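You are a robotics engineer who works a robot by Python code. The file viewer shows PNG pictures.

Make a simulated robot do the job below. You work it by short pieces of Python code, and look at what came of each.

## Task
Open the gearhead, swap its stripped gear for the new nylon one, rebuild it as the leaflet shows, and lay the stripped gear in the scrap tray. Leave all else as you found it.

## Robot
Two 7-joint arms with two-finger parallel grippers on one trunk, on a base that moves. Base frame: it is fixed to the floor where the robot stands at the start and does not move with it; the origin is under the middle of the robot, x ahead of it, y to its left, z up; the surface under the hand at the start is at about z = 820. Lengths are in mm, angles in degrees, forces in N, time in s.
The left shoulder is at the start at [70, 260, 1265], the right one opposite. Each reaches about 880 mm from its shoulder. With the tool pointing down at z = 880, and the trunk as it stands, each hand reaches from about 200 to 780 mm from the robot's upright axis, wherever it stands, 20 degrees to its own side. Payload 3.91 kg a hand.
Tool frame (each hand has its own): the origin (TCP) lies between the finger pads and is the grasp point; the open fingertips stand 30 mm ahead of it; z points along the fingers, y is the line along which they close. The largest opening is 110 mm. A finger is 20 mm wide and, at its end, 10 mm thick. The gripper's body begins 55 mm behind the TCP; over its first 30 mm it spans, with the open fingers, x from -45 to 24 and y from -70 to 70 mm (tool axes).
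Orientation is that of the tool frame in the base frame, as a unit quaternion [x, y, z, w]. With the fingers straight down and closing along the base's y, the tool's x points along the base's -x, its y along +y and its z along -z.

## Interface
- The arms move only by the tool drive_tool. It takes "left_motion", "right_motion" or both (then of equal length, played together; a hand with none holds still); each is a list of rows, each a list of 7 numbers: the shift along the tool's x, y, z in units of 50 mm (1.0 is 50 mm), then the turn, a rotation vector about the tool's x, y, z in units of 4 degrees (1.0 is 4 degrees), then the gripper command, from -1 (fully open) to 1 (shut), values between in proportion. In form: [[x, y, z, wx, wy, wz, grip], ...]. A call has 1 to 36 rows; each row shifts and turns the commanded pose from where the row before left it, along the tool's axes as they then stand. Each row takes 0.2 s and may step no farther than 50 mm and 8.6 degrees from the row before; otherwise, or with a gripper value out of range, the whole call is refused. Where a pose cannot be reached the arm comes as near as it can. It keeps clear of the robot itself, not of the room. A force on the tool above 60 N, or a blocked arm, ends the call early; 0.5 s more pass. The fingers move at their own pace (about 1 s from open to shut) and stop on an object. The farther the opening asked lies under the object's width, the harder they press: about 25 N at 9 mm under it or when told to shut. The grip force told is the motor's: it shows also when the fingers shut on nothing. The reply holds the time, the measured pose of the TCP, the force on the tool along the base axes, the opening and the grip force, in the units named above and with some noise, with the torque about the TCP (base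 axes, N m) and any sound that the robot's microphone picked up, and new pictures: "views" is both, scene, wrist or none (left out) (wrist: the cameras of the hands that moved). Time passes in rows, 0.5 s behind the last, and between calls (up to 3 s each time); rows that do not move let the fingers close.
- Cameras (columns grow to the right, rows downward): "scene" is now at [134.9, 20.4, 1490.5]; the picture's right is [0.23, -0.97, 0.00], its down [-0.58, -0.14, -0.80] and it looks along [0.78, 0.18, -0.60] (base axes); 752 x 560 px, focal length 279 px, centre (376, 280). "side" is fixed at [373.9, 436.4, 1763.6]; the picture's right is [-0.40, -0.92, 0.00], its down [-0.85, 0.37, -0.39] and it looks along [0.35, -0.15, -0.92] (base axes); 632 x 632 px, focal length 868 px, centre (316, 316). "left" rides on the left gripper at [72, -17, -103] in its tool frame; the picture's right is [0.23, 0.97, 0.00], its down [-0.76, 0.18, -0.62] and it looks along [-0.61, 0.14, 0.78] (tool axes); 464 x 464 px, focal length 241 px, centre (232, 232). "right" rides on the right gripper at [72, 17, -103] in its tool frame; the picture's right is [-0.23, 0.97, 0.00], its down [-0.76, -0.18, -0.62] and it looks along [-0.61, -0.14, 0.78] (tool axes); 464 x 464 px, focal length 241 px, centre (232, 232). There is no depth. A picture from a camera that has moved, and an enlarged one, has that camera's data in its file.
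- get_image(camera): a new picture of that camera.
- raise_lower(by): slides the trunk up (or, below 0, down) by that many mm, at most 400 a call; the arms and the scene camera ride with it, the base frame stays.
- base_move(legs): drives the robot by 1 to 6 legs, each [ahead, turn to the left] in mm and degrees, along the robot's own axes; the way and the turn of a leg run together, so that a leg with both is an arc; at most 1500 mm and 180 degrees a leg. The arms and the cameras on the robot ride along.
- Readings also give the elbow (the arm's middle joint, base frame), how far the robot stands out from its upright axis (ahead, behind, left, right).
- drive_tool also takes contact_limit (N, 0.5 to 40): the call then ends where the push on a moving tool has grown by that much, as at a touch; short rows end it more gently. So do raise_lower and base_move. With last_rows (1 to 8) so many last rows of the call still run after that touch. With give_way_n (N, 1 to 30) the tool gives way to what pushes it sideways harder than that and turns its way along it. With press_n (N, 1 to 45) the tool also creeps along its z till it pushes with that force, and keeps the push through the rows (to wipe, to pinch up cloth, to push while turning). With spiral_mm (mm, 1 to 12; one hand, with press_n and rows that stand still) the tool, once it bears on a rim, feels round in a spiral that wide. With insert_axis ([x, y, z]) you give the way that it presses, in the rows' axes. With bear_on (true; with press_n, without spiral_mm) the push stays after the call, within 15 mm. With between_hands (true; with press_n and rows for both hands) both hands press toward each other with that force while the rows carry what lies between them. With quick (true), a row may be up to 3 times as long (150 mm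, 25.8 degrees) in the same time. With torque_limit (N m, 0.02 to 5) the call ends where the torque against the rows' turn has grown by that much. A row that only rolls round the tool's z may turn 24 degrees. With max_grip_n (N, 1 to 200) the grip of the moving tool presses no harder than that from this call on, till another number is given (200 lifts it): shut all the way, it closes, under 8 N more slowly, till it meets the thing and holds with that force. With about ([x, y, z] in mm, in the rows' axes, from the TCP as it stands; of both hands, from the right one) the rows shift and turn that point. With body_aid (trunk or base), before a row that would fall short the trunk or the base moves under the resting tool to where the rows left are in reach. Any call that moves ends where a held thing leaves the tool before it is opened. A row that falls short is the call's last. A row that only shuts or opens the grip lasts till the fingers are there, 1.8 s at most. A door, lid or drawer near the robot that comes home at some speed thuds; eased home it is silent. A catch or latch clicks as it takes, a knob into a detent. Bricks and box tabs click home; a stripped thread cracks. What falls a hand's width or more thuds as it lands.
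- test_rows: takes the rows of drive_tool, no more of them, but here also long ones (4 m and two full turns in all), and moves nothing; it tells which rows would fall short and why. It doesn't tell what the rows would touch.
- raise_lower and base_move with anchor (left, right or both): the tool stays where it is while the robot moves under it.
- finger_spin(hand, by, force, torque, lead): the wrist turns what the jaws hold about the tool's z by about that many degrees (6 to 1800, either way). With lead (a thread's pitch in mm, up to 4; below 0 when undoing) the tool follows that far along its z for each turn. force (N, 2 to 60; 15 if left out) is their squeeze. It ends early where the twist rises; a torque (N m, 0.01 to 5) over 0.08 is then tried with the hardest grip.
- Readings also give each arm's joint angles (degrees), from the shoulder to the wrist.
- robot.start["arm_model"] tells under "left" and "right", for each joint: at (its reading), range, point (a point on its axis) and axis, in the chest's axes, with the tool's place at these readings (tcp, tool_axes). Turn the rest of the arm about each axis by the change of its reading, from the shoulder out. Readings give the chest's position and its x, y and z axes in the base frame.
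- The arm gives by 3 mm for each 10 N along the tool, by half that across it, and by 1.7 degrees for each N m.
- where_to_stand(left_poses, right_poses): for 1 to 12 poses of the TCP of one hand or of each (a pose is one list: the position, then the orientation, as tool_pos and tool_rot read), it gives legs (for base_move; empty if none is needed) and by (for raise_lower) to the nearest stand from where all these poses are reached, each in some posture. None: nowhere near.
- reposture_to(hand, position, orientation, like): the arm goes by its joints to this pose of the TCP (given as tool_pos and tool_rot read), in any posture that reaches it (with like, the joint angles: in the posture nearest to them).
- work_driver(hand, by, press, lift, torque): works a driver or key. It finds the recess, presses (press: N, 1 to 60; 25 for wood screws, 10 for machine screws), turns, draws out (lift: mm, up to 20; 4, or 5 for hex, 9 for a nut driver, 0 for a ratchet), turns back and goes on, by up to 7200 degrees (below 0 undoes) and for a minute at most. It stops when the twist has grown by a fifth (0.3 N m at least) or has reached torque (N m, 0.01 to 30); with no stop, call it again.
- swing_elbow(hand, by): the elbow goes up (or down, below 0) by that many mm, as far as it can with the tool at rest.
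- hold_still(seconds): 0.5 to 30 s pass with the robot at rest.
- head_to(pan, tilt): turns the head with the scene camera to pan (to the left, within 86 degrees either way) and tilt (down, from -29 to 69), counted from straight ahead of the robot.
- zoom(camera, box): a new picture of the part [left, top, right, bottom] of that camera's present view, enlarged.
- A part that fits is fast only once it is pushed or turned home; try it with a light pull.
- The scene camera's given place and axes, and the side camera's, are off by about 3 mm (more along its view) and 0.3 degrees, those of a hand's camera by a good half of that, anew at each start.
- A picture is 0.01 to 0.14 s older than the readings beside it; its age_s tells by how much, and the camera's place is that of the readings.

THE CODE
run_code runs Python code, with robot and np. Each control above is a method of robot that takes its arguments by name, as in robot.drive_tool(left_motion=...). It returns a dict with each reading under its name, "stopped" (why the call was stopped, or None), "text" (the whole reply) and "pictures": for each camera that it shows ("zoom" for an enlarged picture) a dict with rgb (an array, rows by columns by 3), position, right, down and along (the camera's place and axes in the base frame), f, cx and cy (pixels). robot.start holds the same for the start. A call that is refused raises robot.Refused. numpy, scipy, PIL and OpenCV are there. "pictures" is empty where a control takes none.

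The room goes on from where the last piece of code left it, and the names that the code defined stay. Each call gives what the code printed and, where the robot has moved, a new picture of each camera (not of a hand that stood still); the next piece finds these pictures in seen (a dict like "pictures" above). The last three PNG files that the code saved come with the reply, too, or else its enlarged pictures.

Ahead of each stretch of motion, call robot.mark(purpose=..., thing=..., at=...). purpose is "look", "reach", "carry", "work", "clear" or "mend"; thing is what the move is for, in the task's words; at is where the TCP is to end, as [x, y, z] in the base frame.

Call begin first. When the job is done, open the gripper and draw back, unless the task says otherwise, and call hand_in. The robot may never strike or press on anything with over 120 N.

Request:
begin()

```text
The code runs in /workdir/runs/start0.
clock: 0.0
left_tool_pos: [438.7, 456.6, 1143.7]
left_tool_rot: [0.001, 1.0, -0.001, 0.001]
left_force: [-0.2, 0.0, -0.3]
left_moment: [0.01, 0.02, 0.0]
left_width: 109.9
left_grip_force: 0.1
left_joint angles: [-28.0, 131.6, 22.1, 113.2, -63.0, 27.7, 138.3]
left_elbow: [216.8, 535.3, 1481.0]
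right_tool_pos: [455.1, 30.5, 1115.9]
right_tool_rot: [0.0, 1.0, 0.0, 0.0]
right_force: [0.0, -1.3, -0.1]
right_moment: [0.03, 0.0, -0.01]
right_width: 109.7
right_grip_force: 0.2
right_joint angles: [115.1, -3.6, -100.8, 95.7, -75.0, 23.7, -169.9]
right_elbow: [412.5, -205.2, 1418.5]
trunk travel left (down, up): [-775.0, 165.0]
robot x, y, heading: [-2.1, -4.0, 0.0]
stands out: [502.0, 284.0, 620.0, 323.0]
chest position: [0.8, 0.4, 1265.4]
chest axes: [[1.0, 0.0, -0.0002], [0.0, 1.0, -0.0002], [0.0002, 0.0002, 1.0]]
head pan, tilt: [13.3, 36.8]
at 0 s; pictures: scene, right, left, side
```

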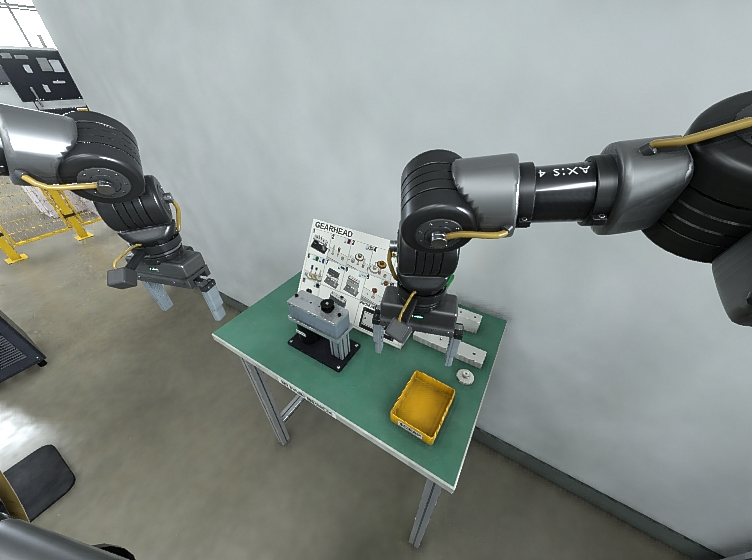

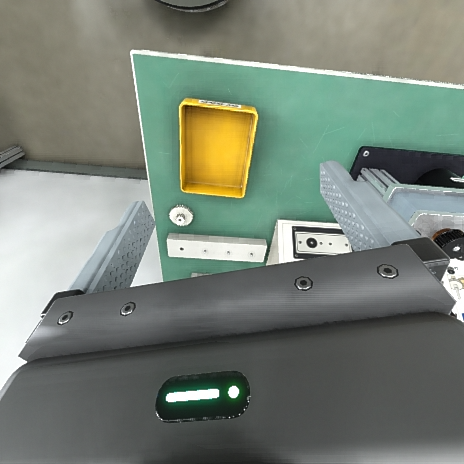

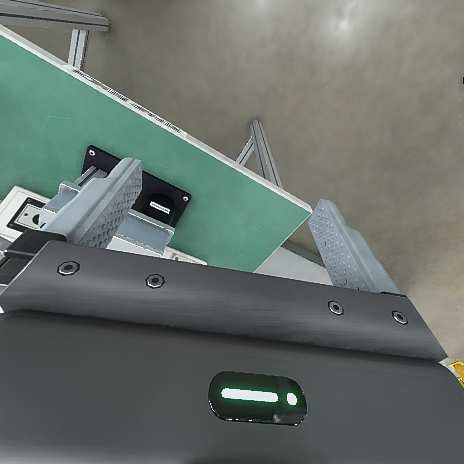

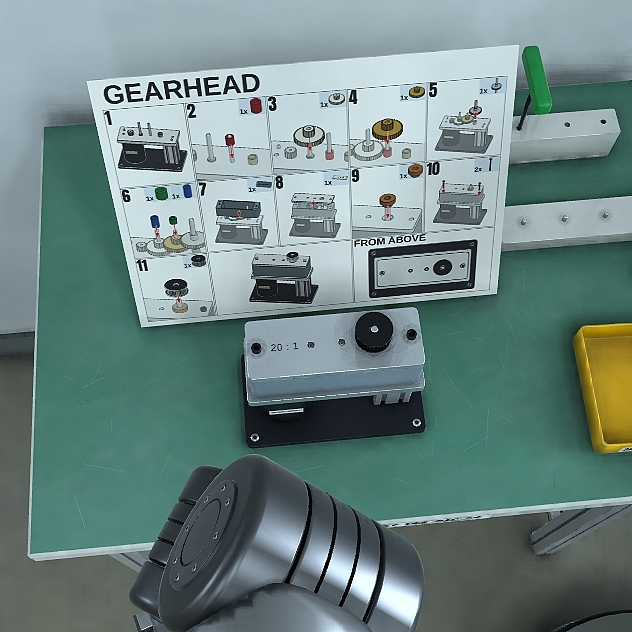

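```python
from PIL import Image
import os
def sv(r,name,key='zoom'):
    Image.fromarray(r['pictures'][key]['rgb']).save(name)
r=robot.zoom(camera='side',box=[90,60,310,280]); sv(r,'a.png'); print(r['text'], r['pictures']['zoom']['rgb'].shape)
r=robot.zoom(camera='side',box=[300,40,520,260]); sv(r,'b.png')
r=robot.zoom(camera='side',box=[230,270,440,480]); sv(r,'c.png')
print(robot.start.keys()); print(robot.start['arm_model'])
```

```text
2.87 times; it has an f, cx and cy of its own (632, 632, 3)
dict_keys(['stopped', 'text', 'clock', 'left_tool_pos', 'left_tool_rot', 'left_force', 'left_moment', 'left_width', 'left_grip_force', 'left_joint angles', 'left_elbow', 'right_tool_pos', 'right_tool_rot', 'right_force', 'right_moment', 'right_width', 'right_grip_force', 'right_joint angles', 'right_elbow', 'trunk travel left (down, up)', 'robot x, y, heading', 'stands out', 'chest position', 'chest axes', 'head pan, tilt', 'pictures', 'arm_model'])
{'left': {'at': [-27.97, 131.57, 22.13, 113.23, -63.01, 27.71, 138.27], 'range': [[-66.0, 170.0], [-23.0, 147.0], [-147.0, 147.0], [2.0, 144.0], [-84.0, 84.0], [-115.0, 115.0], [-172.0, 172.0]], 'point': [[69.8, 187.5, 0.1], [69.8, 259.9, 0.1], [105.1, 344.8, 66.7], [217.0, 535.2, 216.2], [411.6, 431.7, 137.5], [438.6, 455.7, 68.8], [438.6, 455.7, 13.8]], 'axis': [[0.0, -1.0, -0.0002], [0.8833, 0.0001, -0.4688], [-0.311, -0.7481, -0.5862], [0.0078, 0.6148, -0.7887], [-0.6607, -0.5889, -0.4656], [-0.6654, 0.7465, 0.0], [-0.0004, -0.0004, 1.0]], 'slides': [False, False, False, False, False, False, False], 'tcp': [438.7, 455.8, -121.2], 'tool_axes': [[-1.0, 0.0003, -0.0004], [0.0003, 1.0, 0.0004], [0.0004, 0.0004, -1.0]]}, 'right': {'at': [115.14, -3.64, -100.76, 95.7, -75.01, 23.73, -169.91], 'range': [[-66.0, 170.0], [-23.0, 147.0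], [-147.0, 147.0], [2.0, 144.0], [-84.0, 84.0], [-115.0, 115.0], [-172.0, 172.0]], 'point': [[69.8, -188.1, 0.0], [69.8, -260.4, 0.0], [172.3, -253.2, 48.2], [412.3, -206.1, 154.5], [424.8, 23.9, 112.1], [455.5, 29.4, 41.1], [455.5, 29.4, -13.9]], 'axis': [[0.0, -1.0, -0.0002], [0.425, 0.0002, -0.9052], [0.9034, 0.0633, 0.4241], [-0.4282, 0.1862, 0.8843], [0.9012, 0.1604, 0.4026], [-0.1754, 0.9845, 0.0003], [0.0002, 0.0003, -1.0]], 'slides': [False, False, False, False, False, False, False], 'tcp': [455.5, 29.4, -148.9], 'tool_axes': [[-1.0, -0.0002, -0.0002], [-0.0002, 1.0, 0.0003], [0.0002, 0.0003, -1.0]]}}
at 0 s; pictures: a.png, b.png, c.png
```

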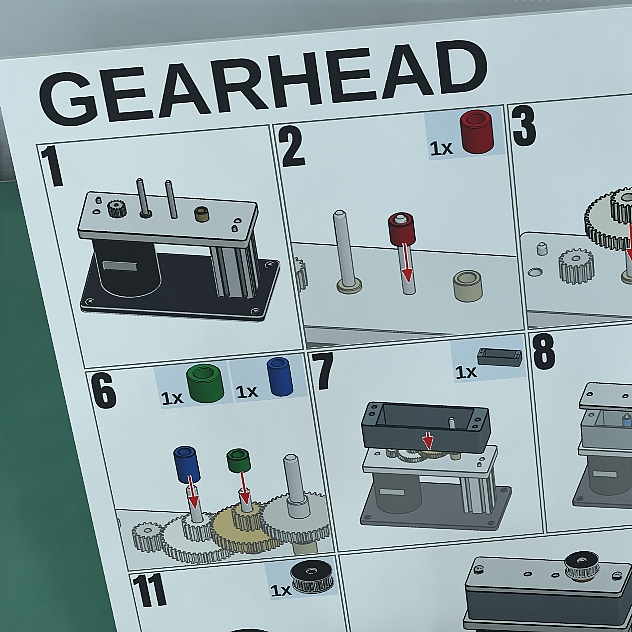

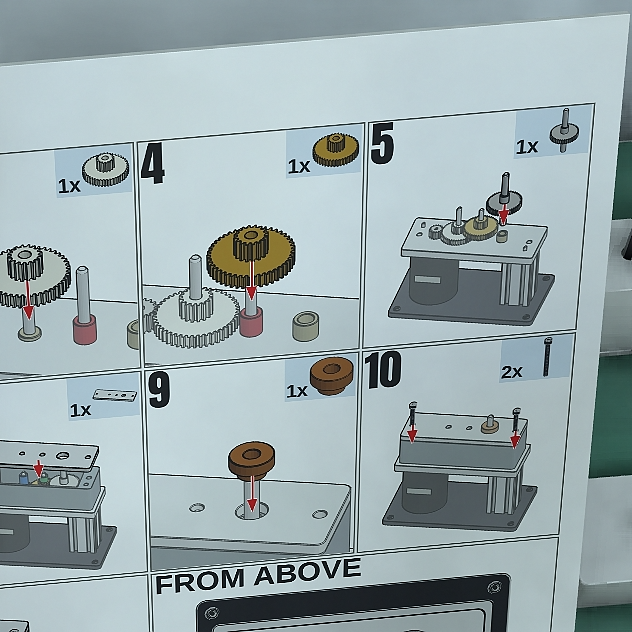

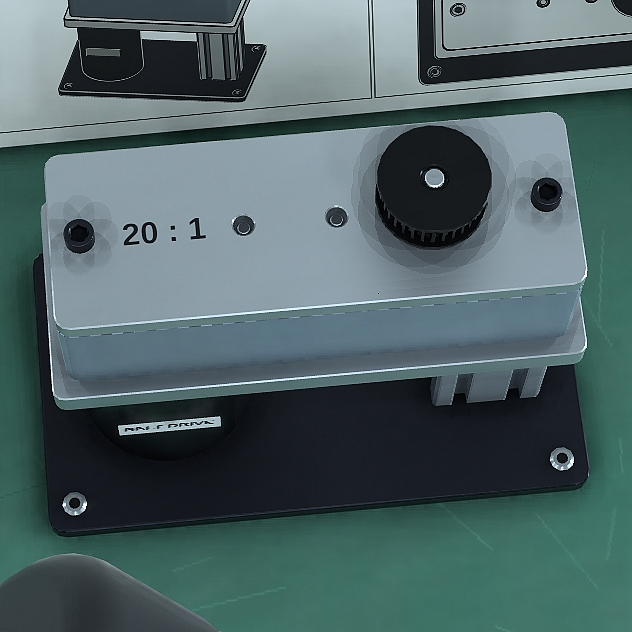

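```python
r=robot.zoom(camera='side',box=[130,220,340,330]); sv(r,'a.png'); print(r['text'], r['pictures']['zoom']['rgb'].shape)
r=robot.zoom(camera='side',box=[345,225,505,310]); sv(r,'b.png')
r=robot.zoom(camera='side',box=[442,40,632,270]); sv(r,'c.png')
```

```text
3.01 times; it has an f, cx and cy of its own (632, 632, 3)
at 0 s; pictures: a.png, b.png, c.png
```

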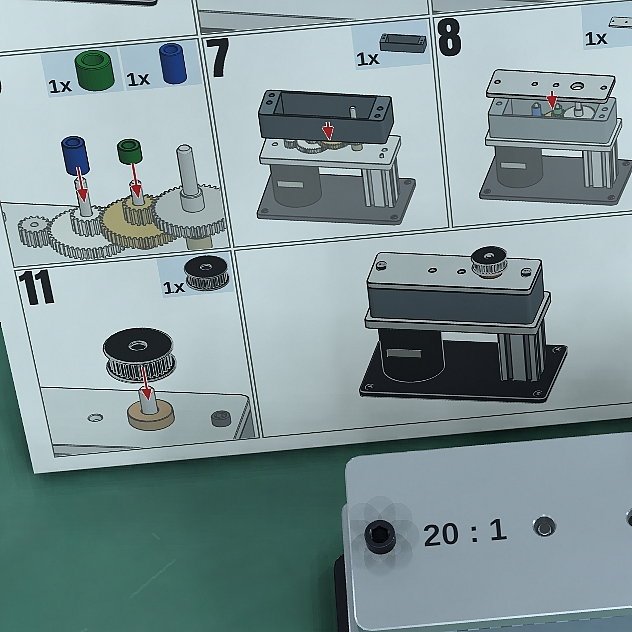

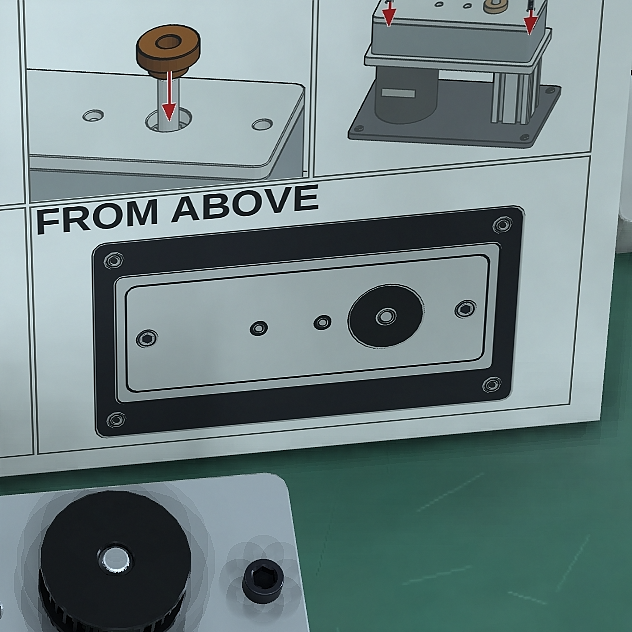

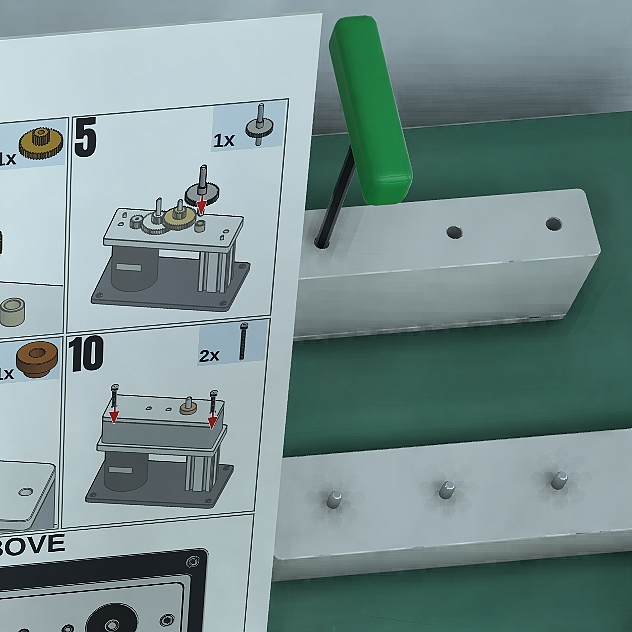

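```python
r=robot.zoom(camera='scene',box=[380,260,520,460]); sv(r,'a.png'); print(r['text'], r['pictures']['zoom']['rgb'].shape)
r=robot.zoom(camera='scene',box=[275,265,385,385]); sv(r,'b.png')
r=robot.zoom(camera='right',box=[150,170,290,290]); sv(r,'c.png')
```

```text
2.80 times; it has an f, cx and cy of its own (560, 752, 3)
at 0 s; pictures: a.png, b.png, c.png
```

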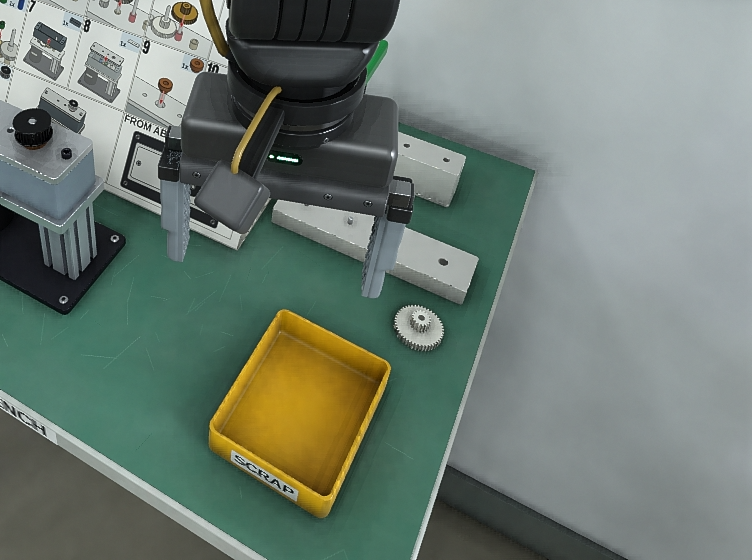

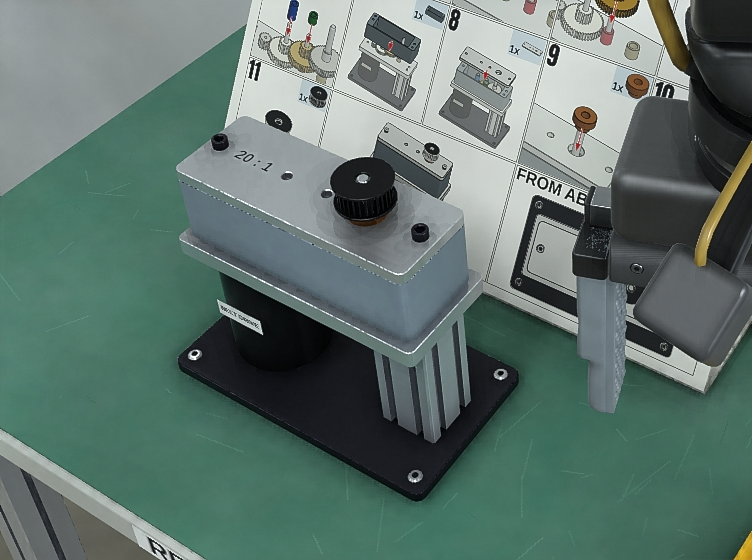

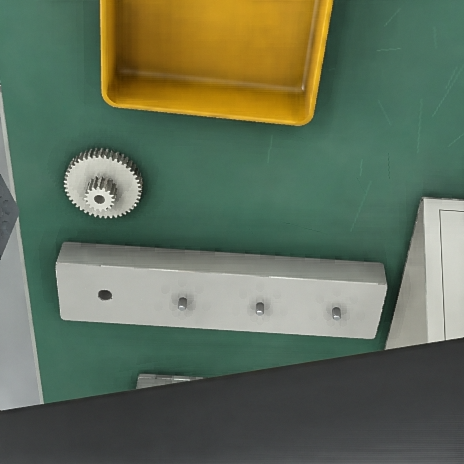

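```python
import cv2, json, pickle
from scipy.spatial.transform import Rotation as Rot
np.set_printoptions(precision=2,suppress=True,linewidth=160)
P={}
def Z(cam,box,name,show=None):
    r=robot.zoom(camera=cam,box=[float(b) for b in box]); p=r['pictures']['zoom']; P[name]=p
    Image.fromarray(p['rgb']).save((show or name)+'.png'); return p
def ray(p,u,v):
    d=np.array(p['along'])+np.array(p['right'])*(u-p['cx'])/p['f']+np.array(p['down'])*(v-p['cy'])/p['f']
    return np.array(p['position'],float), d/np.linalg.norm(d)
def onz(p,u,v,z):
    o,d=ray(p,u,v); return o+d*(z-o[2])/d[2]
def proj(p,X):
    X=np.array(X,float)-np.array(p['position'])
    M=np.array([p['right'],p['down'],p['along']]).T
    c=np.linalg.solve(M,X.T).T
    return np.stack([p['cx']+p['f']*c[...,0]/c[...,2],p['cy']+p['f']*c[...,1]/c[...,2]],-1)
def tri(*obs):
    A=np.zeros((3,3));b=np.zeros(3);L=[]
    for p,u,v in obs:
        o,d=ray(p,u,v);M=np.eye(3)-np.outer(d,d);A+=M;b+=M@o;L.append((o,M))
    X=np.linalg.solve(A,b)
    return X,[round(float(np.linalg.norm(M@(X-o))),2) for o,M in L]
for k,p in robot.start['pictures'].items():
    P['start_'+k]=p
    print(k,{a:b for a,b in p.items() if a!='rgb'})
Z('side',[235,295,340,400],'s1');Z('side',[330,295,435,400],'s2');p=Z('scene',[275,280,375,355],'c1')
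print({a:b for a,b in p.items() if a!='rgb'})
```

```text
scene {'position': array([ 134.9,   20.4, 1490.5]), 'right': array([ 0.23, -0.97,  0.  ]), 'down': array([-0.58, -0.14, -0.8 ]), 'along': array([ 0.78,  0.18, -0.6 ]), 'f': 279.3, 'cx': 376.0, 'cy': 280.0, 'age_s': 0.045}
right {'position': array([ 383.2,   45. , 1219.1]), 'right': array([ 0.23,  0.97, -0.  ]), 'down': array([ 0.76, -0.18,  0.62]), 'along': array([ 0.61, -0.14, -0.78]), 'f': 241.0, 'cx': 232.0, 'cy': 232.0, 'age_s': 0.044}
left {'position': array([ 366.7,  439.6, 1246.6]), 'right': array([-0.23,  0.97,  0.  ]), 'down': array([0.76, 0.18, 0.62]), 'along': array([ 0.61,  0.14, -0.78]), 'f': 241.0, 'cx': 232.0, 'cy': 232.0, 'age_s': 0.031}
side {'position': array([ 373.9,  436.4, 1763.6]), 'right': array([-0.4 , -0.92,  0.  ]), 'down': array([-0.85,  0.37, -0.39]), 'along': array([ 0.35, -0.15, -0.92]), 'f': 868.2, 'cx': 316.0, 'cy': 316.0, 'age_s': 0.04}
{'position': array([ 134.9,   20.4, 1490.5]), 'right': array([ 0.23, -0.97,  0.  ]), 'down': array([-0.58, -0.14, -0.8 ]), 'along': array([ 0.78,  0.18, -0.6 ]), 'f': 2085.4, 'cx': 756.8, 'cy': 0.0, 'age_s': 0.045}
at 0 s; pictures: s1.png, s2.png, c1.png
```

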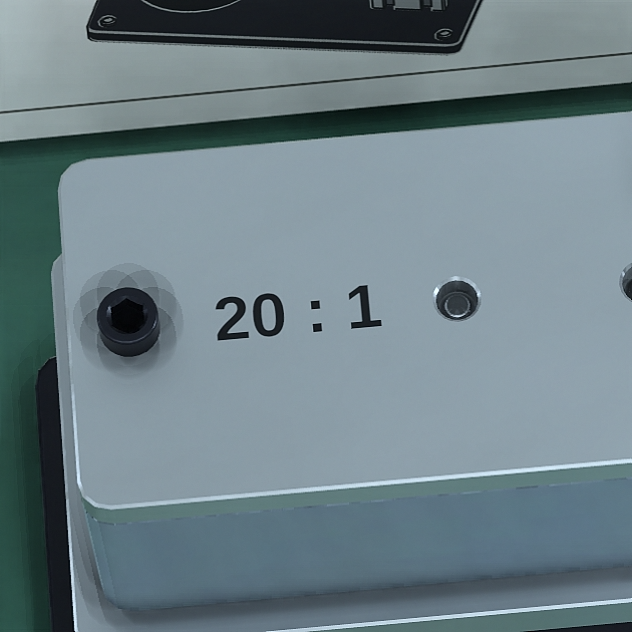

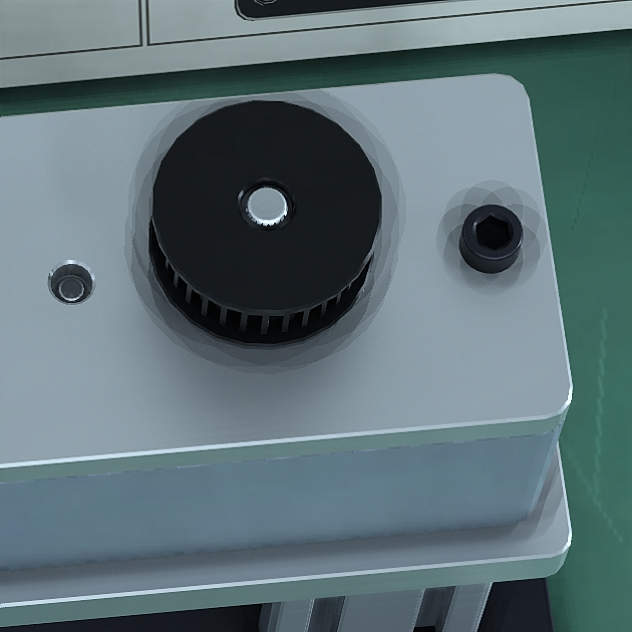

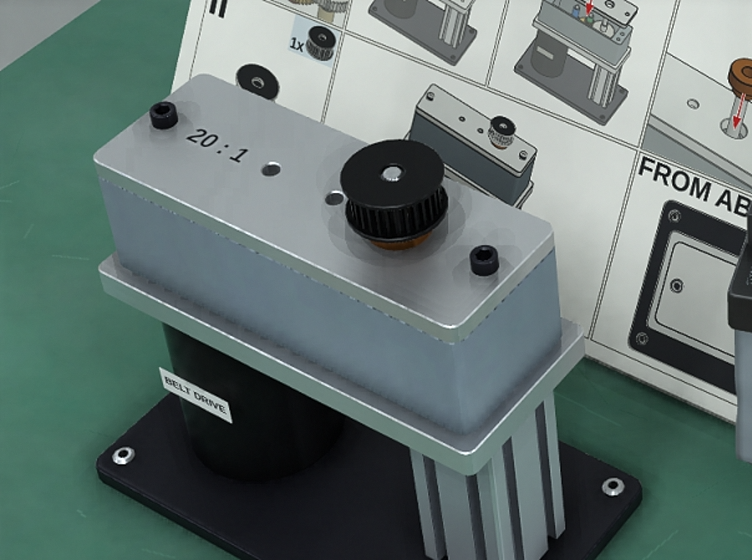

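```python
print(P['c1']['right'].tolist(),P['s1']['along'].tolist())
s1,s2,c1=P['s1'],P['s2'],P['c1']
pts={'scrL':((s1,127,314),(c1,162.5,110)),'scrR':((s2,493,230),(c1,484.5,254)),'pin1':((s1,457,298),(c1,271,169)),'pin2':((s2,72,282),(c1,334.5,198)),'pul':((s2,267,206),(c1,392,173))}
for k,o in pts.items(): print(k,*tri(*o))
Z('side',[495,35,600,140],'s3');Z('side',[527,95,632,200],'s4');Z('side',[502,150,632,280],'s5')
```

```text
[0.2304, -0.9731, 0.0002] [0.354, -0.1539, -0.9225]
scrL [663.02 372.43 993.64] [0.46, 0.46]
scrR [617.13 230.66 993.95] [0.8, 0.8]
pin1 [646.75 322.85 988.45] [0.64, 0.64]
pin2 [637.49 294.49 988.38] [0.71, 0.71]
pul [ 628.31  266.32 1013.9 ] [0.74, 0.74]
at 0 s; pictures: s3.png, s4.png, s5.png
```

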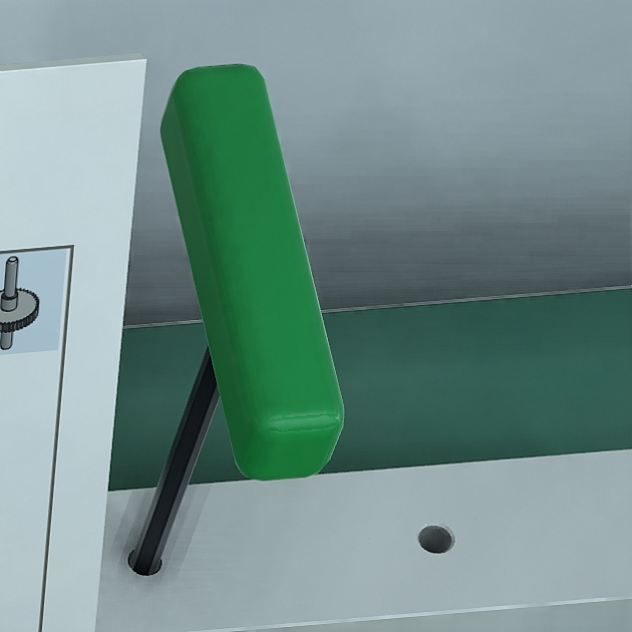

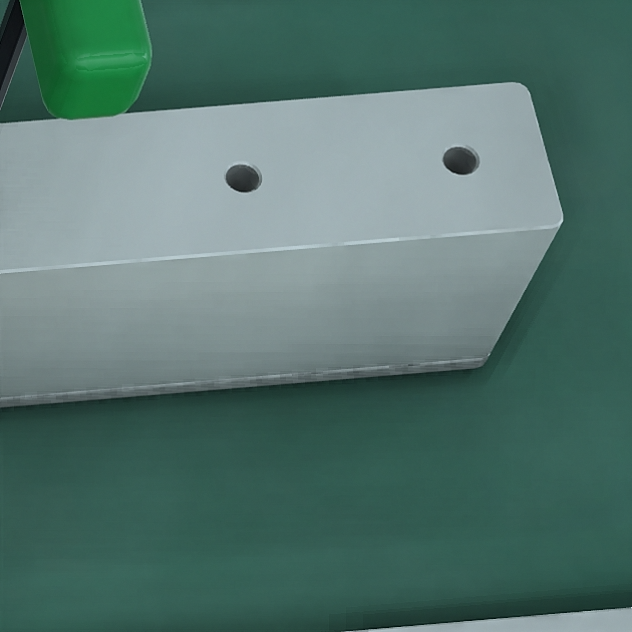

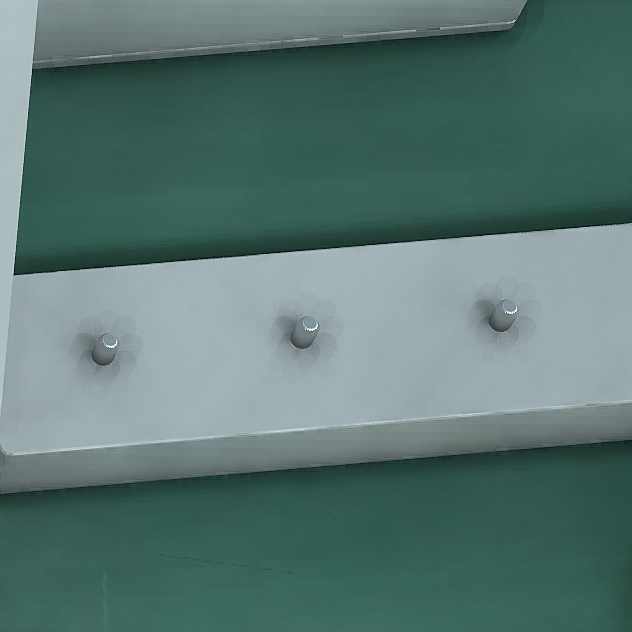

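```python
Z('scene',[405,265,530,358],'c2');Z('scene',[400,315,510,397],'c3');Z('right',[160,190,240,270],'r1')
```

```text
at 0 s; pictures: c2.png, c3.png, r1.png
```

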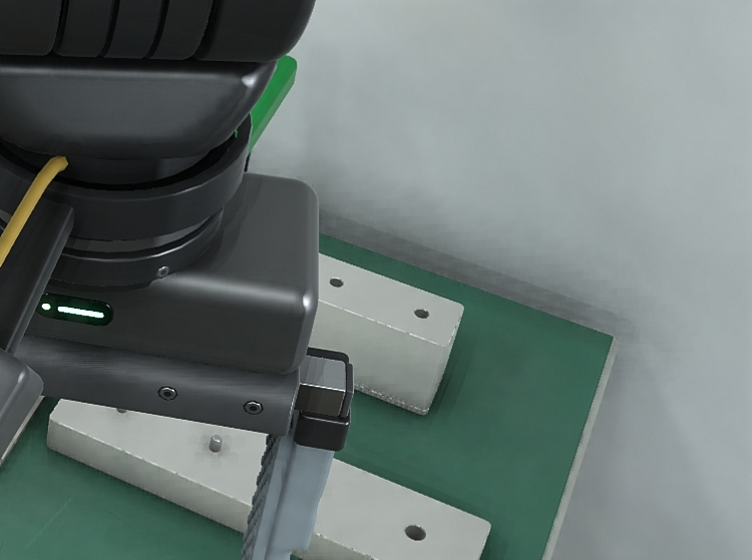

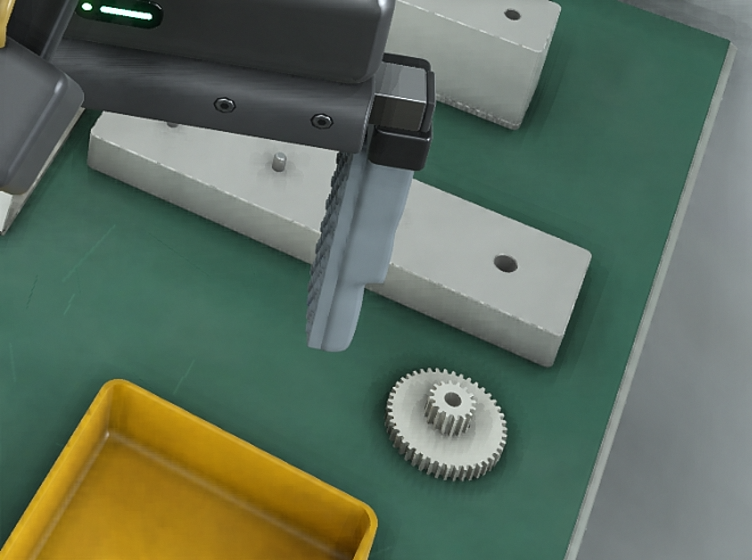

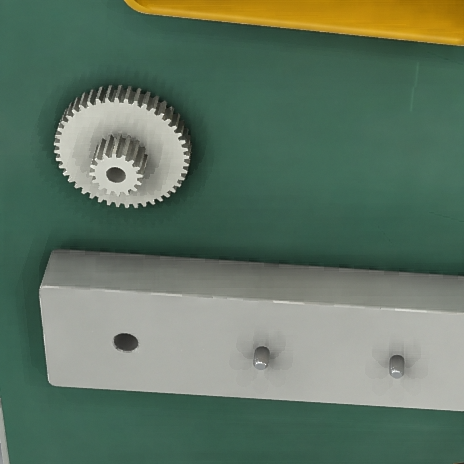

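```python
s3,s4,s5,c2,c3,r1=[P[k] for k in ['s3','s4','s5','c2','c3','r1']]
ss,sc,sr,sl=[P['start_'+k] for k in ['side','scene','right','left']]
pts2={'hole1':((s4,243,177),(c2,336,282.5)),'hole2':((s4,461,160),(c2,421,313.5)),
'peg2top':((s5,310,324),(c3,279,157),(r1,398,373)),'peg3top':((s5,509,307),(r1,261,365)),
'shafthole':((c3,506,263.5),(r1,125.5,342)),'newgear':((c3,453,400),(r1,116.5,175)),
'keyblk_corner_top':((s4,562,222),(c2,449,349)),'keyblk_corner_bot':((s4,487,364),(c2,427,413)),
'pegblk_top':((c3,564,338),(r1,41,287)),'pegblk_bot':((c3,551,365),(r1,52,251)),
'benchFL':((ss,29,555),(sc,212,334),(sl,312,208)),'benchFR':((sc,454,490),(sr,131,51)),
'leafTL':((ss,87,80),(sc,313.5,219)),
}
for k,o in pts2.items(): print(k,*tri(*o))
Z('side',[235,385,340,455],'s6');Z('side',[330,370,435,445],'s7');Z('scene',[280,320,370,385],'c4')
```

```text
hole1 [821.57 -90.69 883.42] [0.86, 0.86]
hole2 [ 807.36 -132.73  883.95] [0.88, 0.88]
peg2top [720.77 -38.9  857.89] [1.02, 2.07, 2.59]
peg3top [707.1  -88.03 854.05] [0.95, 0.95]
shafthole [ 682.74 -129.92  860.25] [1.22, 1.22]
newgear [ 615.53 -108.47  856.69] [0.22, 0.22]
keyblk_corner_top [ 788.15 -146.05  880.43] [0.99, 0.99]
keyblk_corner_bot [ 785.92 -144.15  834.71] [1.79, 1.79]
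pegblk_top [ 657.55 -152.7   852.62] [0.66, 0.66]
pegblk_bot [ 654.01 -150.39  838.48] [1.1, 1.1]
benchFL [603.54 666.92 819.47] [2.5, 3.11, 5.36]
benchFR [363.03 -88.42 815.9 ] [1.46, 1.46]
leafTL [ 940.11  426.97 1091.11] [0.64, 0.64]
at 0 s; pictures: s6.png, s7.png, c4.png
```

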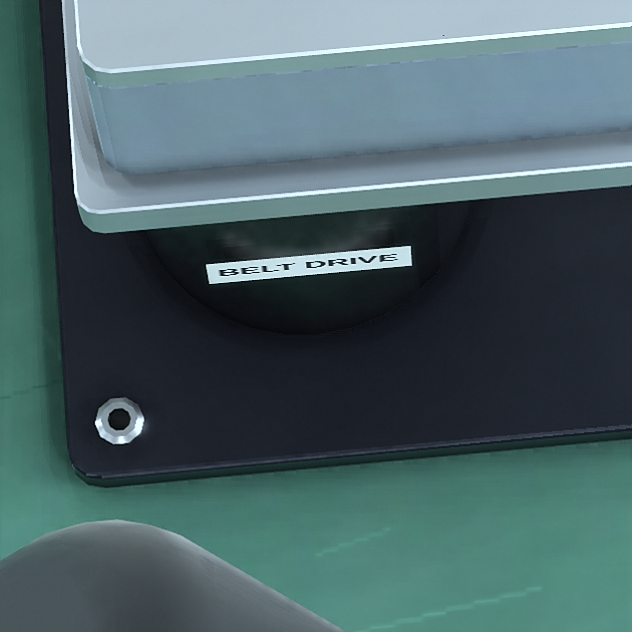

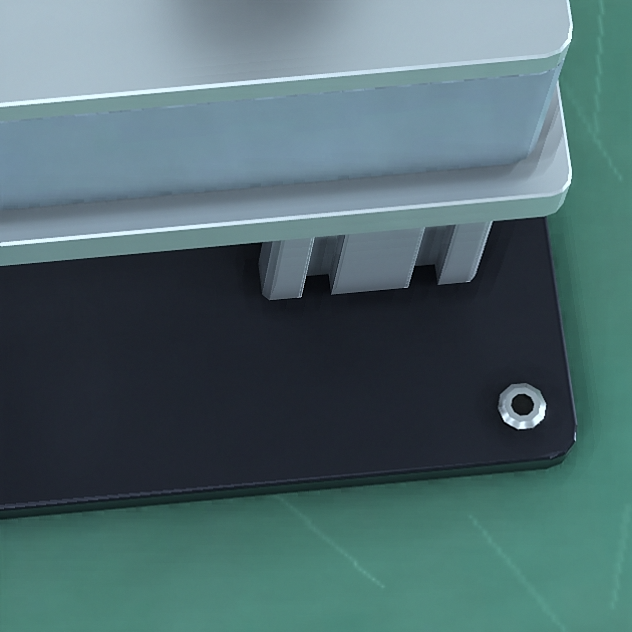

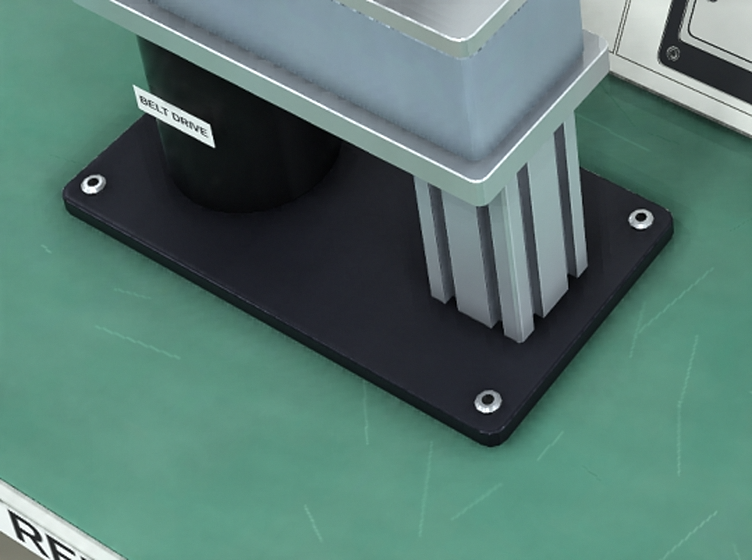

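```python
for i in range(4):
    r=robot.get_image(camera='right'); p=r['pictures']['right']
    print({k:v for k,v in r.items() if k not in('pictures',)}, p['position'].tolist(),p['right'].tolist(),p['along'].tolist())
print(robot.start['right_tool_pos'],robot.start['right_tool_rot'],robot.start['left_tool_rot'])
s6,s7,c4=P['s6'],P['s7'],P['c4']
print(tri((s6,119,419),(c4,93,183)),tri((s7,522,404),(c4,488,400)))
print([a for a in dir(robot) if not a.startswith('_')])
TH=np.radians(-17.94)
def Rdown(yaw):  # yaw deg about base z, from default
    return Rot.from_euler('z',yaw,degrees=True)*Rot.from_quat([0,1,0,0])
def pose(x,y,z,yaw): return [x,y,z]+Rdown(yaw).as_quat().tolist()
keyhole=onz(s3,145,562,883); print(keyhole)
rp=[pose(663,372,1110,-18),pose(617,231,1110,-18),pose(646,322,950,-18),pose(*keyhole[:2],990,-18),pose(*keyhole[:2],1080,-18),pose(807,-133,910,-18),pose(807,-133,970,-18),pose(683,-130,900,-18),pose(615,-108,860,-18),pose(520,0,880,-18)]
print(robot.where_to_stand(right_poses=rp)['text'])
lp=[pose(663,372,1110,-18),pose(617,231,1110,-18),pose(646,322,950,-18),pose(520,0,880,-18)]
print(robot.where_to_stand(right_poses=rp,left_poses=lp)['text'])
```

```text
{'stopped': None, 'text': 'taken', 'taken': ''} [383.2, 45.0, 1219.1] [0.2272, 0.9739, -0.0014] [0.6066, -0.1426, -0.7821]
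{'stopped': None, 'text': 'taken', 'taken': ''} [383.2, 45.0, 1219.1] [0.2272, 0.9739, -0.0014] [0.6066, -0.1426, -0.7821]
{'stopped': None, 'text': 'taken', 'taken': ''} [383.2, 45.0, 1219.1] [0.2272, 0.9739, -0.0014] [0.6066, -0.1426, -0.7821]
{'stopped': None, 'text': 'taken', 'taken': ''} [383.2, 45.0, 1219.1] [0.2272, 0.9739, -0.0014] [0.6066, -0.1426, -0.7821]
[455.1, 30.5, 1115.9] [0.0, 1.0, 0.0, 0.0] [0.001, 1.0, -0.001, 0.001]
(array([624.85, 400.03, 837.97]), [0.69, 0.69]) (array([569.65, 230.25, 838.3 ]), [0.96, 0.96])
['Refused', 'start']
[839.43 -33.68 883.  ]
legs: [[0.0, 45.0], [318.2, 0.0], [0.0, -45.0]]
by: 0.0
legs: None
by: None
at 0 s; pictures: scene, side
```

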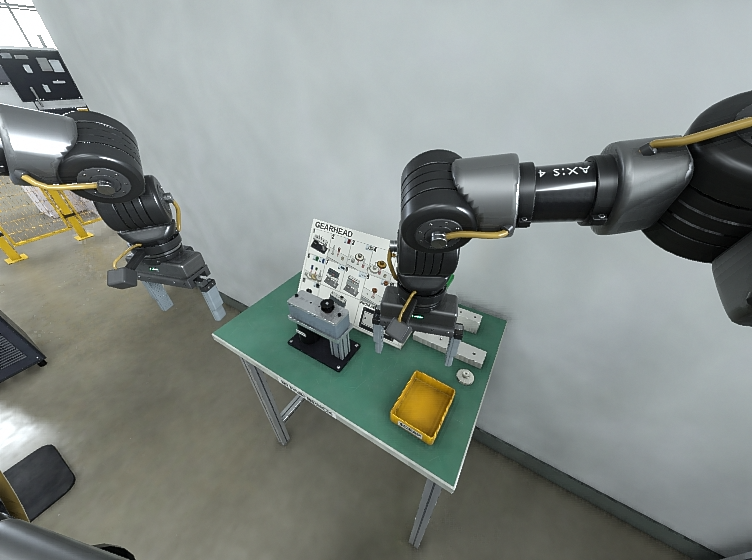

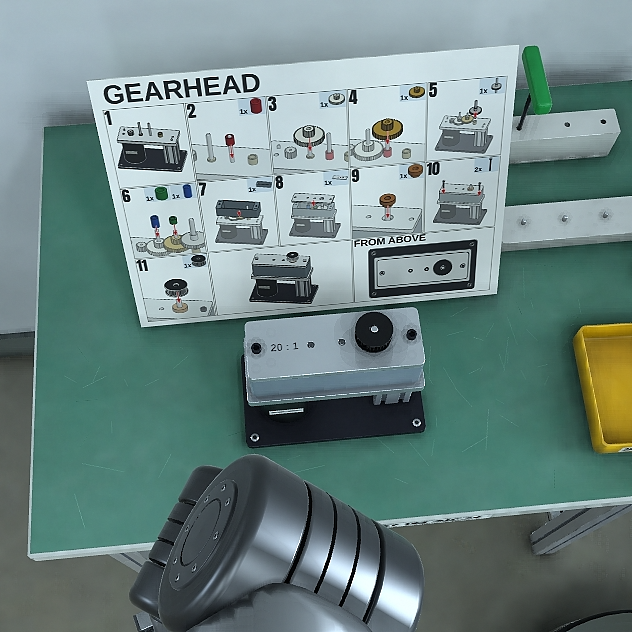

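```python
U=np.array([np.cos(TH),np.sin(TH),0]);V=np.array([-np.sin(TH),np.cos(TH),0])
def uv(X): X=np.array(X,float); return np.array([X@U,X@V,X[2]])
def xyz(u,v,z): return U*u+V*v+np.array([0,0,z])
for n,(u,v) in {'thing':(75,478),'thing2':(52,445),'thing3':(30,520),'legL':(284,445),'legR':(413,546),'case':(45,362)}.items():
    print(n,[ (onz(sc,u,v,z).round(),uv(onz(sc,u,v,z)).round()) for z in (0,)])
for z in (200,300,400,500): print(z,onz(sr,192,12,z),onz(ss,610,611,z))
Z('scene',[0,400,215,560],'a');Z('right',[120,0,270,100],'b');Z('side',[480,480,632,632],'c')
```

```text
thing [(array([ 285., 1470.,    0.]), array([-182., 1486.,    0.]))]
thing2 [(array([ 367., 1732.,    0.]), array([-184., 1761.,    0.]))]
thing3 [(array([ 126., 1492.,    0.]), array([-339., 1458.,    0.]))]
legL [(array([633., 609.,   0.]), array([415., 774.,   0.]))]
legR [(array([413., -63.,   0.]), array([412.,  67.,   0.]))]
case [(array([ 733., 2337.,    0.]), array([ -23., 2449.,    0.]))]
200 [287.73 -62.64 200.  ] [272.29 -67.39 200.  ]
300 [297.1  -52.08 300.  ] [278.79 -35.17 300.  ]
400 [306.47 -41.52 400.  ] [285.29  -2.95 400.  ]
500 [315.84 -30.96 500.  ] [291.79  29.27 500.  ]
at 0 s; pictures: a.png, b.png, c.png
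```

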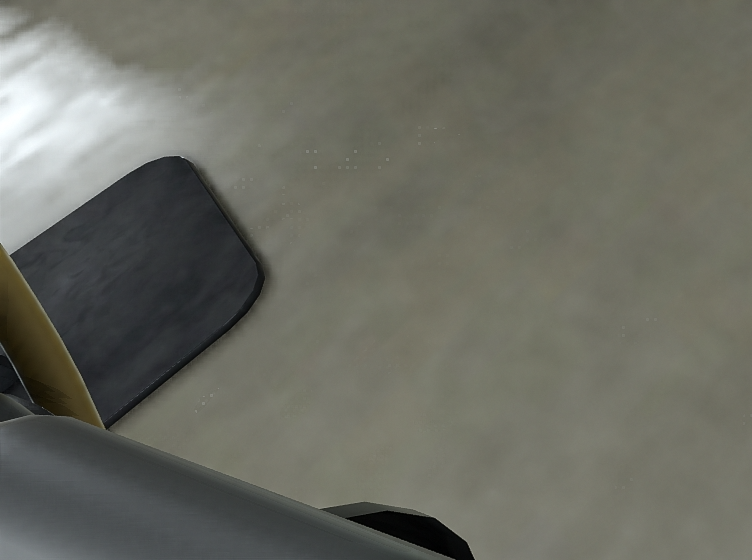

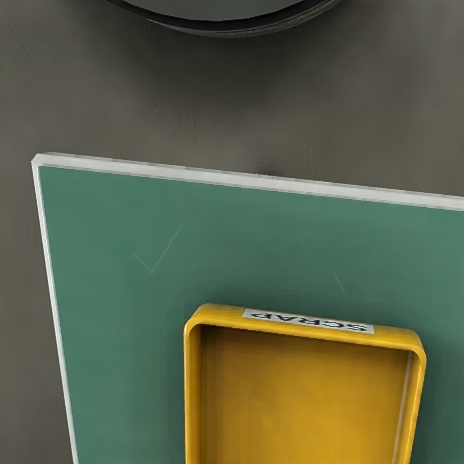

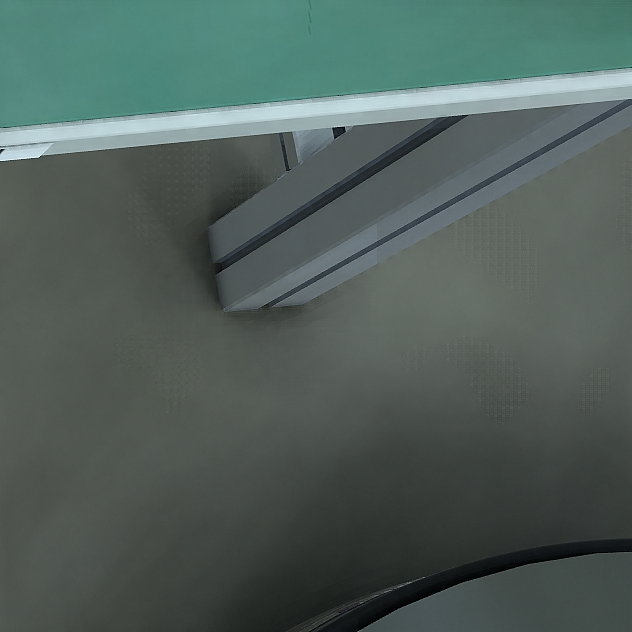

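```python
import time
from scipy.optimize import least_squares
AM=robot.start['arm_model']
def fk(h,q):
    m=AM[h];R=np.eye(3);t=np.zeros(3);pts=[]
    for i in range(7):
        a=np.array(m['axis'][i]);a=a/np.linalg.norm(a);p=np.array(m['point'][i])
        pts.append(R@p+t)
        Ri=Rot.from_rotvec(a*np.radians(q[i]-m['at'][i])).as_matrix()
        t=t+R@(p-Ri@p);R=R@Ri
    return R@np.array(m['tcp'])+t,R@np.array(m['tool_axes']).T,pts
def ik(h,pos,R,base,q0=None,zc=1265.4,n=1):
    m=AM[h];lo,hi=np.array(m['range']).T
    Rb=Rot.from_euler('z',base[2],degrees=True).as_matrix()
    p=Rb.T@(np.array(pos)-[base[0],base[1],zc]);Rt=Rb.T@R.as_matrix()
    mid=(lo+hi)/2
    def f(q):
        a,b,_=fk(h,q)
        return np.r_[a-p,300*Rot.from_matrix(b@Rt.T).as_rotvec(),0.5*((q-mid)/(hi-mid))**5]
    best=None
    for k in range(n):
        s=np.array(q0 if q0 is not None else m['at'],float) if k==0 else lo+(hi-lo)*np.random.rand(7)
        r=least_squares(f,np.clip(s,lo+1,hi-1),bounds=(lo,hi),max_nfev=60)
        if best is None or r.cost<best.cost: best=r
    a,b,pts=fk(h,best.x)
    return best.x,np.linalg.norm(best.fun[:6]),Rb@pts[3]+[base[0],base[1],zc]
T={'scrL':(663,372,1110),'scrLlow':(663,372,1015),'scrR':(617,231,1110),'pin1':(646,322,975),'key':(839,-34,970),'keyup':(839,-34,1070),'hole2':(807,-133,910),'hole2up':(807,-133,980),'shaft':(683,-130,900),'new':(615,-108,875),'park':(620,120,855)}
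for base in [(225,225,0),(215,200,0),(230,260,10)]:
    print(base,uv([base[0],base[1],0]))
    for k,p in T.items():
        for yaw in ([-108] if not k.startswith('key') else [-18]):
            q,e,el=ik('right',p,Rdown(yaw),base,q0=[90,20,-80,80,-50,30,-60]);print(k,yaw,q.round(),round(e,1),el.round())
```

```text
(225, 225, 0) [144.76 283.37   0.  ]
scrL -108 [ 121.  -23. -109.   77.  -65.   34.  -59.] 0.0 [ 590.  139. 1429.]
scrLlow -108 [ 101.  -23. -102.   73.  -77.   15.  -65.] 0.0 [ 626.  140. 1324.]
scrR -108 [ 124.   -2. -107.  114.  -59.   23.  -45.] 0.0 [ 613.    5. 1468.]
pin1 -108 [ 102.  -17. -110.   89.  -66.   11.  -56.] 0.0 [ 644.  100. 1326.]
key -18 [ 113.   14. -147.   89.  -40.   20. -172.] 46.7 [ 646. -113. 1387.]
keyup -18 [ 125.   15. -147.   92.  -42.   29. -172.] 46.1 [ 614. -117. 1454.]
hole2 -108 [  93.   36. -118.   78.  -65.    8. -119.] 0.0 [ 616. -237. 1269.]
hole2up -108 [ 104.   37. -122.   83.  -67.   14. -116.] 0.0 [ 609. -240. 1325.]
shaft -108 [  93.   49. -117.  110.  -66.   -6. -103.] 0.0 [ 562. -305. 1265.]
new -108 [  87.   51. -117.  122.  -66.  -16.  -94.] 0.0 [ 554. -312. 1239.]
park -108 [  86.   11. -119.  113.  -64.  -15.  -62.] 0.0 [ 669.  -83. 1227.]
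(215, 200, 0) [142.94 256.5    0.  ]
scrL -108 [113. -23. -98.  70. -78.  25. -67.] 17.1 [ 597.  116. 1390.]
scrLlow -108 [ 95. -23. -94.  68. -83.   7. -71.] 18.3 [ 620.  116. 1295.]
scrR -108 [ 123.   -5. -108.  109.  -60.   25.  -47.] 0.0 [ 603.    3. 1463.]
pin1 -108 [ 101.  -20. -110.   81.  -68.   13.  -60.] 0.0 [ 626.   97. 1318.]
key -18 [ 112.   11. -147.   85.  -39.   23. -172.] 39.5 [ 641. -119. 1382.]
keyup -18 [ 123.   12. -147.   88.  -40.   31. -172.] 38.8 [ 611. -122. 1450.]
hole2 -108 [  93.   33. -118.   76.  -65.    8. -117.] 0.0 [ 618. -242. 1269.]
hole2up -108 [ 103.   33. -122.   82.  -67.   14. -114.] 0.0 [ 611. -245. 1325.]
shaft -108 [  93.   45. -117.  109.  -66.   -6. -100.] 0.0 [ 571. -310. 1266.]
new -108 [  88.   46. -117.  121.  -66.  -16.  -90.] 0.0 [ 566. -314. 1240.]
park -108 [  87.    8. -118.  109.  -64.  -12.  -63.] 0.0 [ 662.  -84. 1228.]
(230, 260, 10) [138.73 318.2    0.  ]
scrL -108 [ 122.   -6. -111.   99.  -61.   28.  -46.] 0.0 [ 650.  139. 1454.]
scrLlow -108 [ 109.   -7. -113.   98.  -63.   15.  -47.] 0.0 [ 681.  152. 1375.]
scrR -108 [ 125.   13. -109.  130.  -59.   19.  -35.] 0.0 [ 661.   14. 1474.]
pin1 -108 [ 104.   -2. -114.  109.  -62.    6.  -43.] 0.0 [ 700.  118. 1347.]
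key -18 [ 117.   33. -147.  102.  -48.   10. -172.] 59.4 [ 676. -123. 1388.]
keyup -18 [ 129.   34. -147.  106.  -52.   18. -172.] 60.1 [ 640. -133. 1450.]
hole2 -108 [  94.   57. -117.   89.  -67.    3. -121.] 0.0 [ 621. -244. 1268.]
hole2up -108 [ 108.   58. -124.   93.  -71.    8. -118.] 0.0 [ 613. -247. 1318.]
shaft -108 [  91.   71. -115.  116.  -68.  -10. -109.] 0.0 [ 552. -302. 1256.]
new -108 [  81.   73. -111.  128.  -67.  -20. -101.] 0.0 [ 537. -309. 1233.]
park -108 [  85.   28. -120.  126.  -65.  -22.  -57.] 0.0 [ 710.  -75. 1218.]
at 0 s; pictures: none, as the robot has not moved
```

```python
for z in (950,960,970,980,990): print(z,uv(onz(s3,263,243,z)),uv(onz(s3,222,68,z)),uv(onz(s3,303,418,z)), uv(onz(c2,288,58,z)))
print('keyhole',uv(keyhole))
for n,(a,b,z) in {'TL':(87,80,1091),'TR':(519,45,1091),'BR':(497,293,826),'BL':(141,326,826),'benchBL':(45,128,823),'benchFL':(29,555,823),'benchBack':(620,82,823)}.items(): print(n,uv(onz(ss,a,b,z)))
print('BR scene',uv(onz(sc,508,320,823)),uv(onz(sc,454,490,823)))
print('wall foot',uv(onz(sc,600,520,0)),uv(onz(sc,500,457,0)),uv(onz(sc,238,315,0)), 'side',uv(onz(ss,15,360,0)))
for n,o in {'trayFL':((ss,596,449),(sc,391,414),(sr,257,108)),'trayBL':((ss,575,328),(sc,417,371),(sr,245,197)),'trayBR':((sc,455,390),(sr,181,191)),'trayFR':((sc,432,442),(sr,180,99))}.items():
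    X,e=tri(*o);print(n,uv(X),e)
for k,o in {**pts,**pts2}.items(): print(k,uv(tri(*o)[0]))
```

```text
950 [833.7  213.66 950.  ] [875.5  213.45 950.  ] [793.22 214.06 950.  ] [897.13 233.18 950.  ]
960 [826.17 217.56 960.  ] [867.46 217.34 960.  ] [786.19 217.95 960.  ] [882.79 229.99 960.  ]
970 [818.64 221.45 970.  ] [859.42 221.24 970.  ] [779.16 221.84 970.  ] [868.45 226.81 970.  ]
980 [811.11 225.34 980.  ] [851.37 225.13 980.  ] [772.13 225.72 980.  ] [854.11 223.62 980.  ]
990 [803.59 229.23 990.  ] [843.33 229.03 990.  ] [765.1  229.61 990.  ] [839.77 220.43 990.  ]
keyhole [808.99 226.52 883.  ]
TL [ 763.7  695.6 1091. ]
TR [ 764.86  280.45 1091.  ]
BR [620.41 276.24 826.  ]
BL [618.95 696.51 826.  ]
benchBL [908.87 815.09 823.  ]
benchFL [370.74 819.49 823.  ]
benchBack [908.25  59.21 823.  ]
BR scene [922.72  29.86 823.  ] [368.9  29.1 823. ]
wall foot [ 886.91 -561.64   -0.  ] [ 917.02 -156.41    0.  ] [ 896.95 1762.24    0.  ] side [ 916.27 1114.85    0.  ]
trayFL [423.52 204.67 844.53] [4.22, 4.53, 3.05]
trayBL [560.88 201.4  852.07] [3.1, 1.68, 1.42]
trayBR [545.78  95.02 875.84] [0.6, 0.6]
trayFR [417.03  97.51 855.04] [1.9, 1.9]
scrL [516.07 558.54 993.64]
scrR [516.07 409.54 993.95]
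pin1 [515.86 506.37 988.45]
pin2 [515.79 476.53 988.38]
pul [ 515.73  446.91 1013.9 ]
hole1 [809.56 166.78 883.42]
hole2 [808.99 122.41 883.95]
peg2top [697.71 185.01 857.89]
peg3top [699.84 134.05 854.05]
shafthole [689.56  86.69 860.25]
newgear [619.01  86.4  856.69]
keyblk_corner_top [794.82 103.81 880.43]
keyblk_corner_bot [792.11 104.94 834.71]
pegblk_top [672.61  57.26 852.62]
pegblk_bot [668.54  58.37 838.48]
benchFL [368.77 820.39 819.47]
benchFR [372.62  27.7  815.9 ]
leafTL [ 762.89  695.78 1091.11]
at 0 s; pictures: none, as the robot has not moved
```

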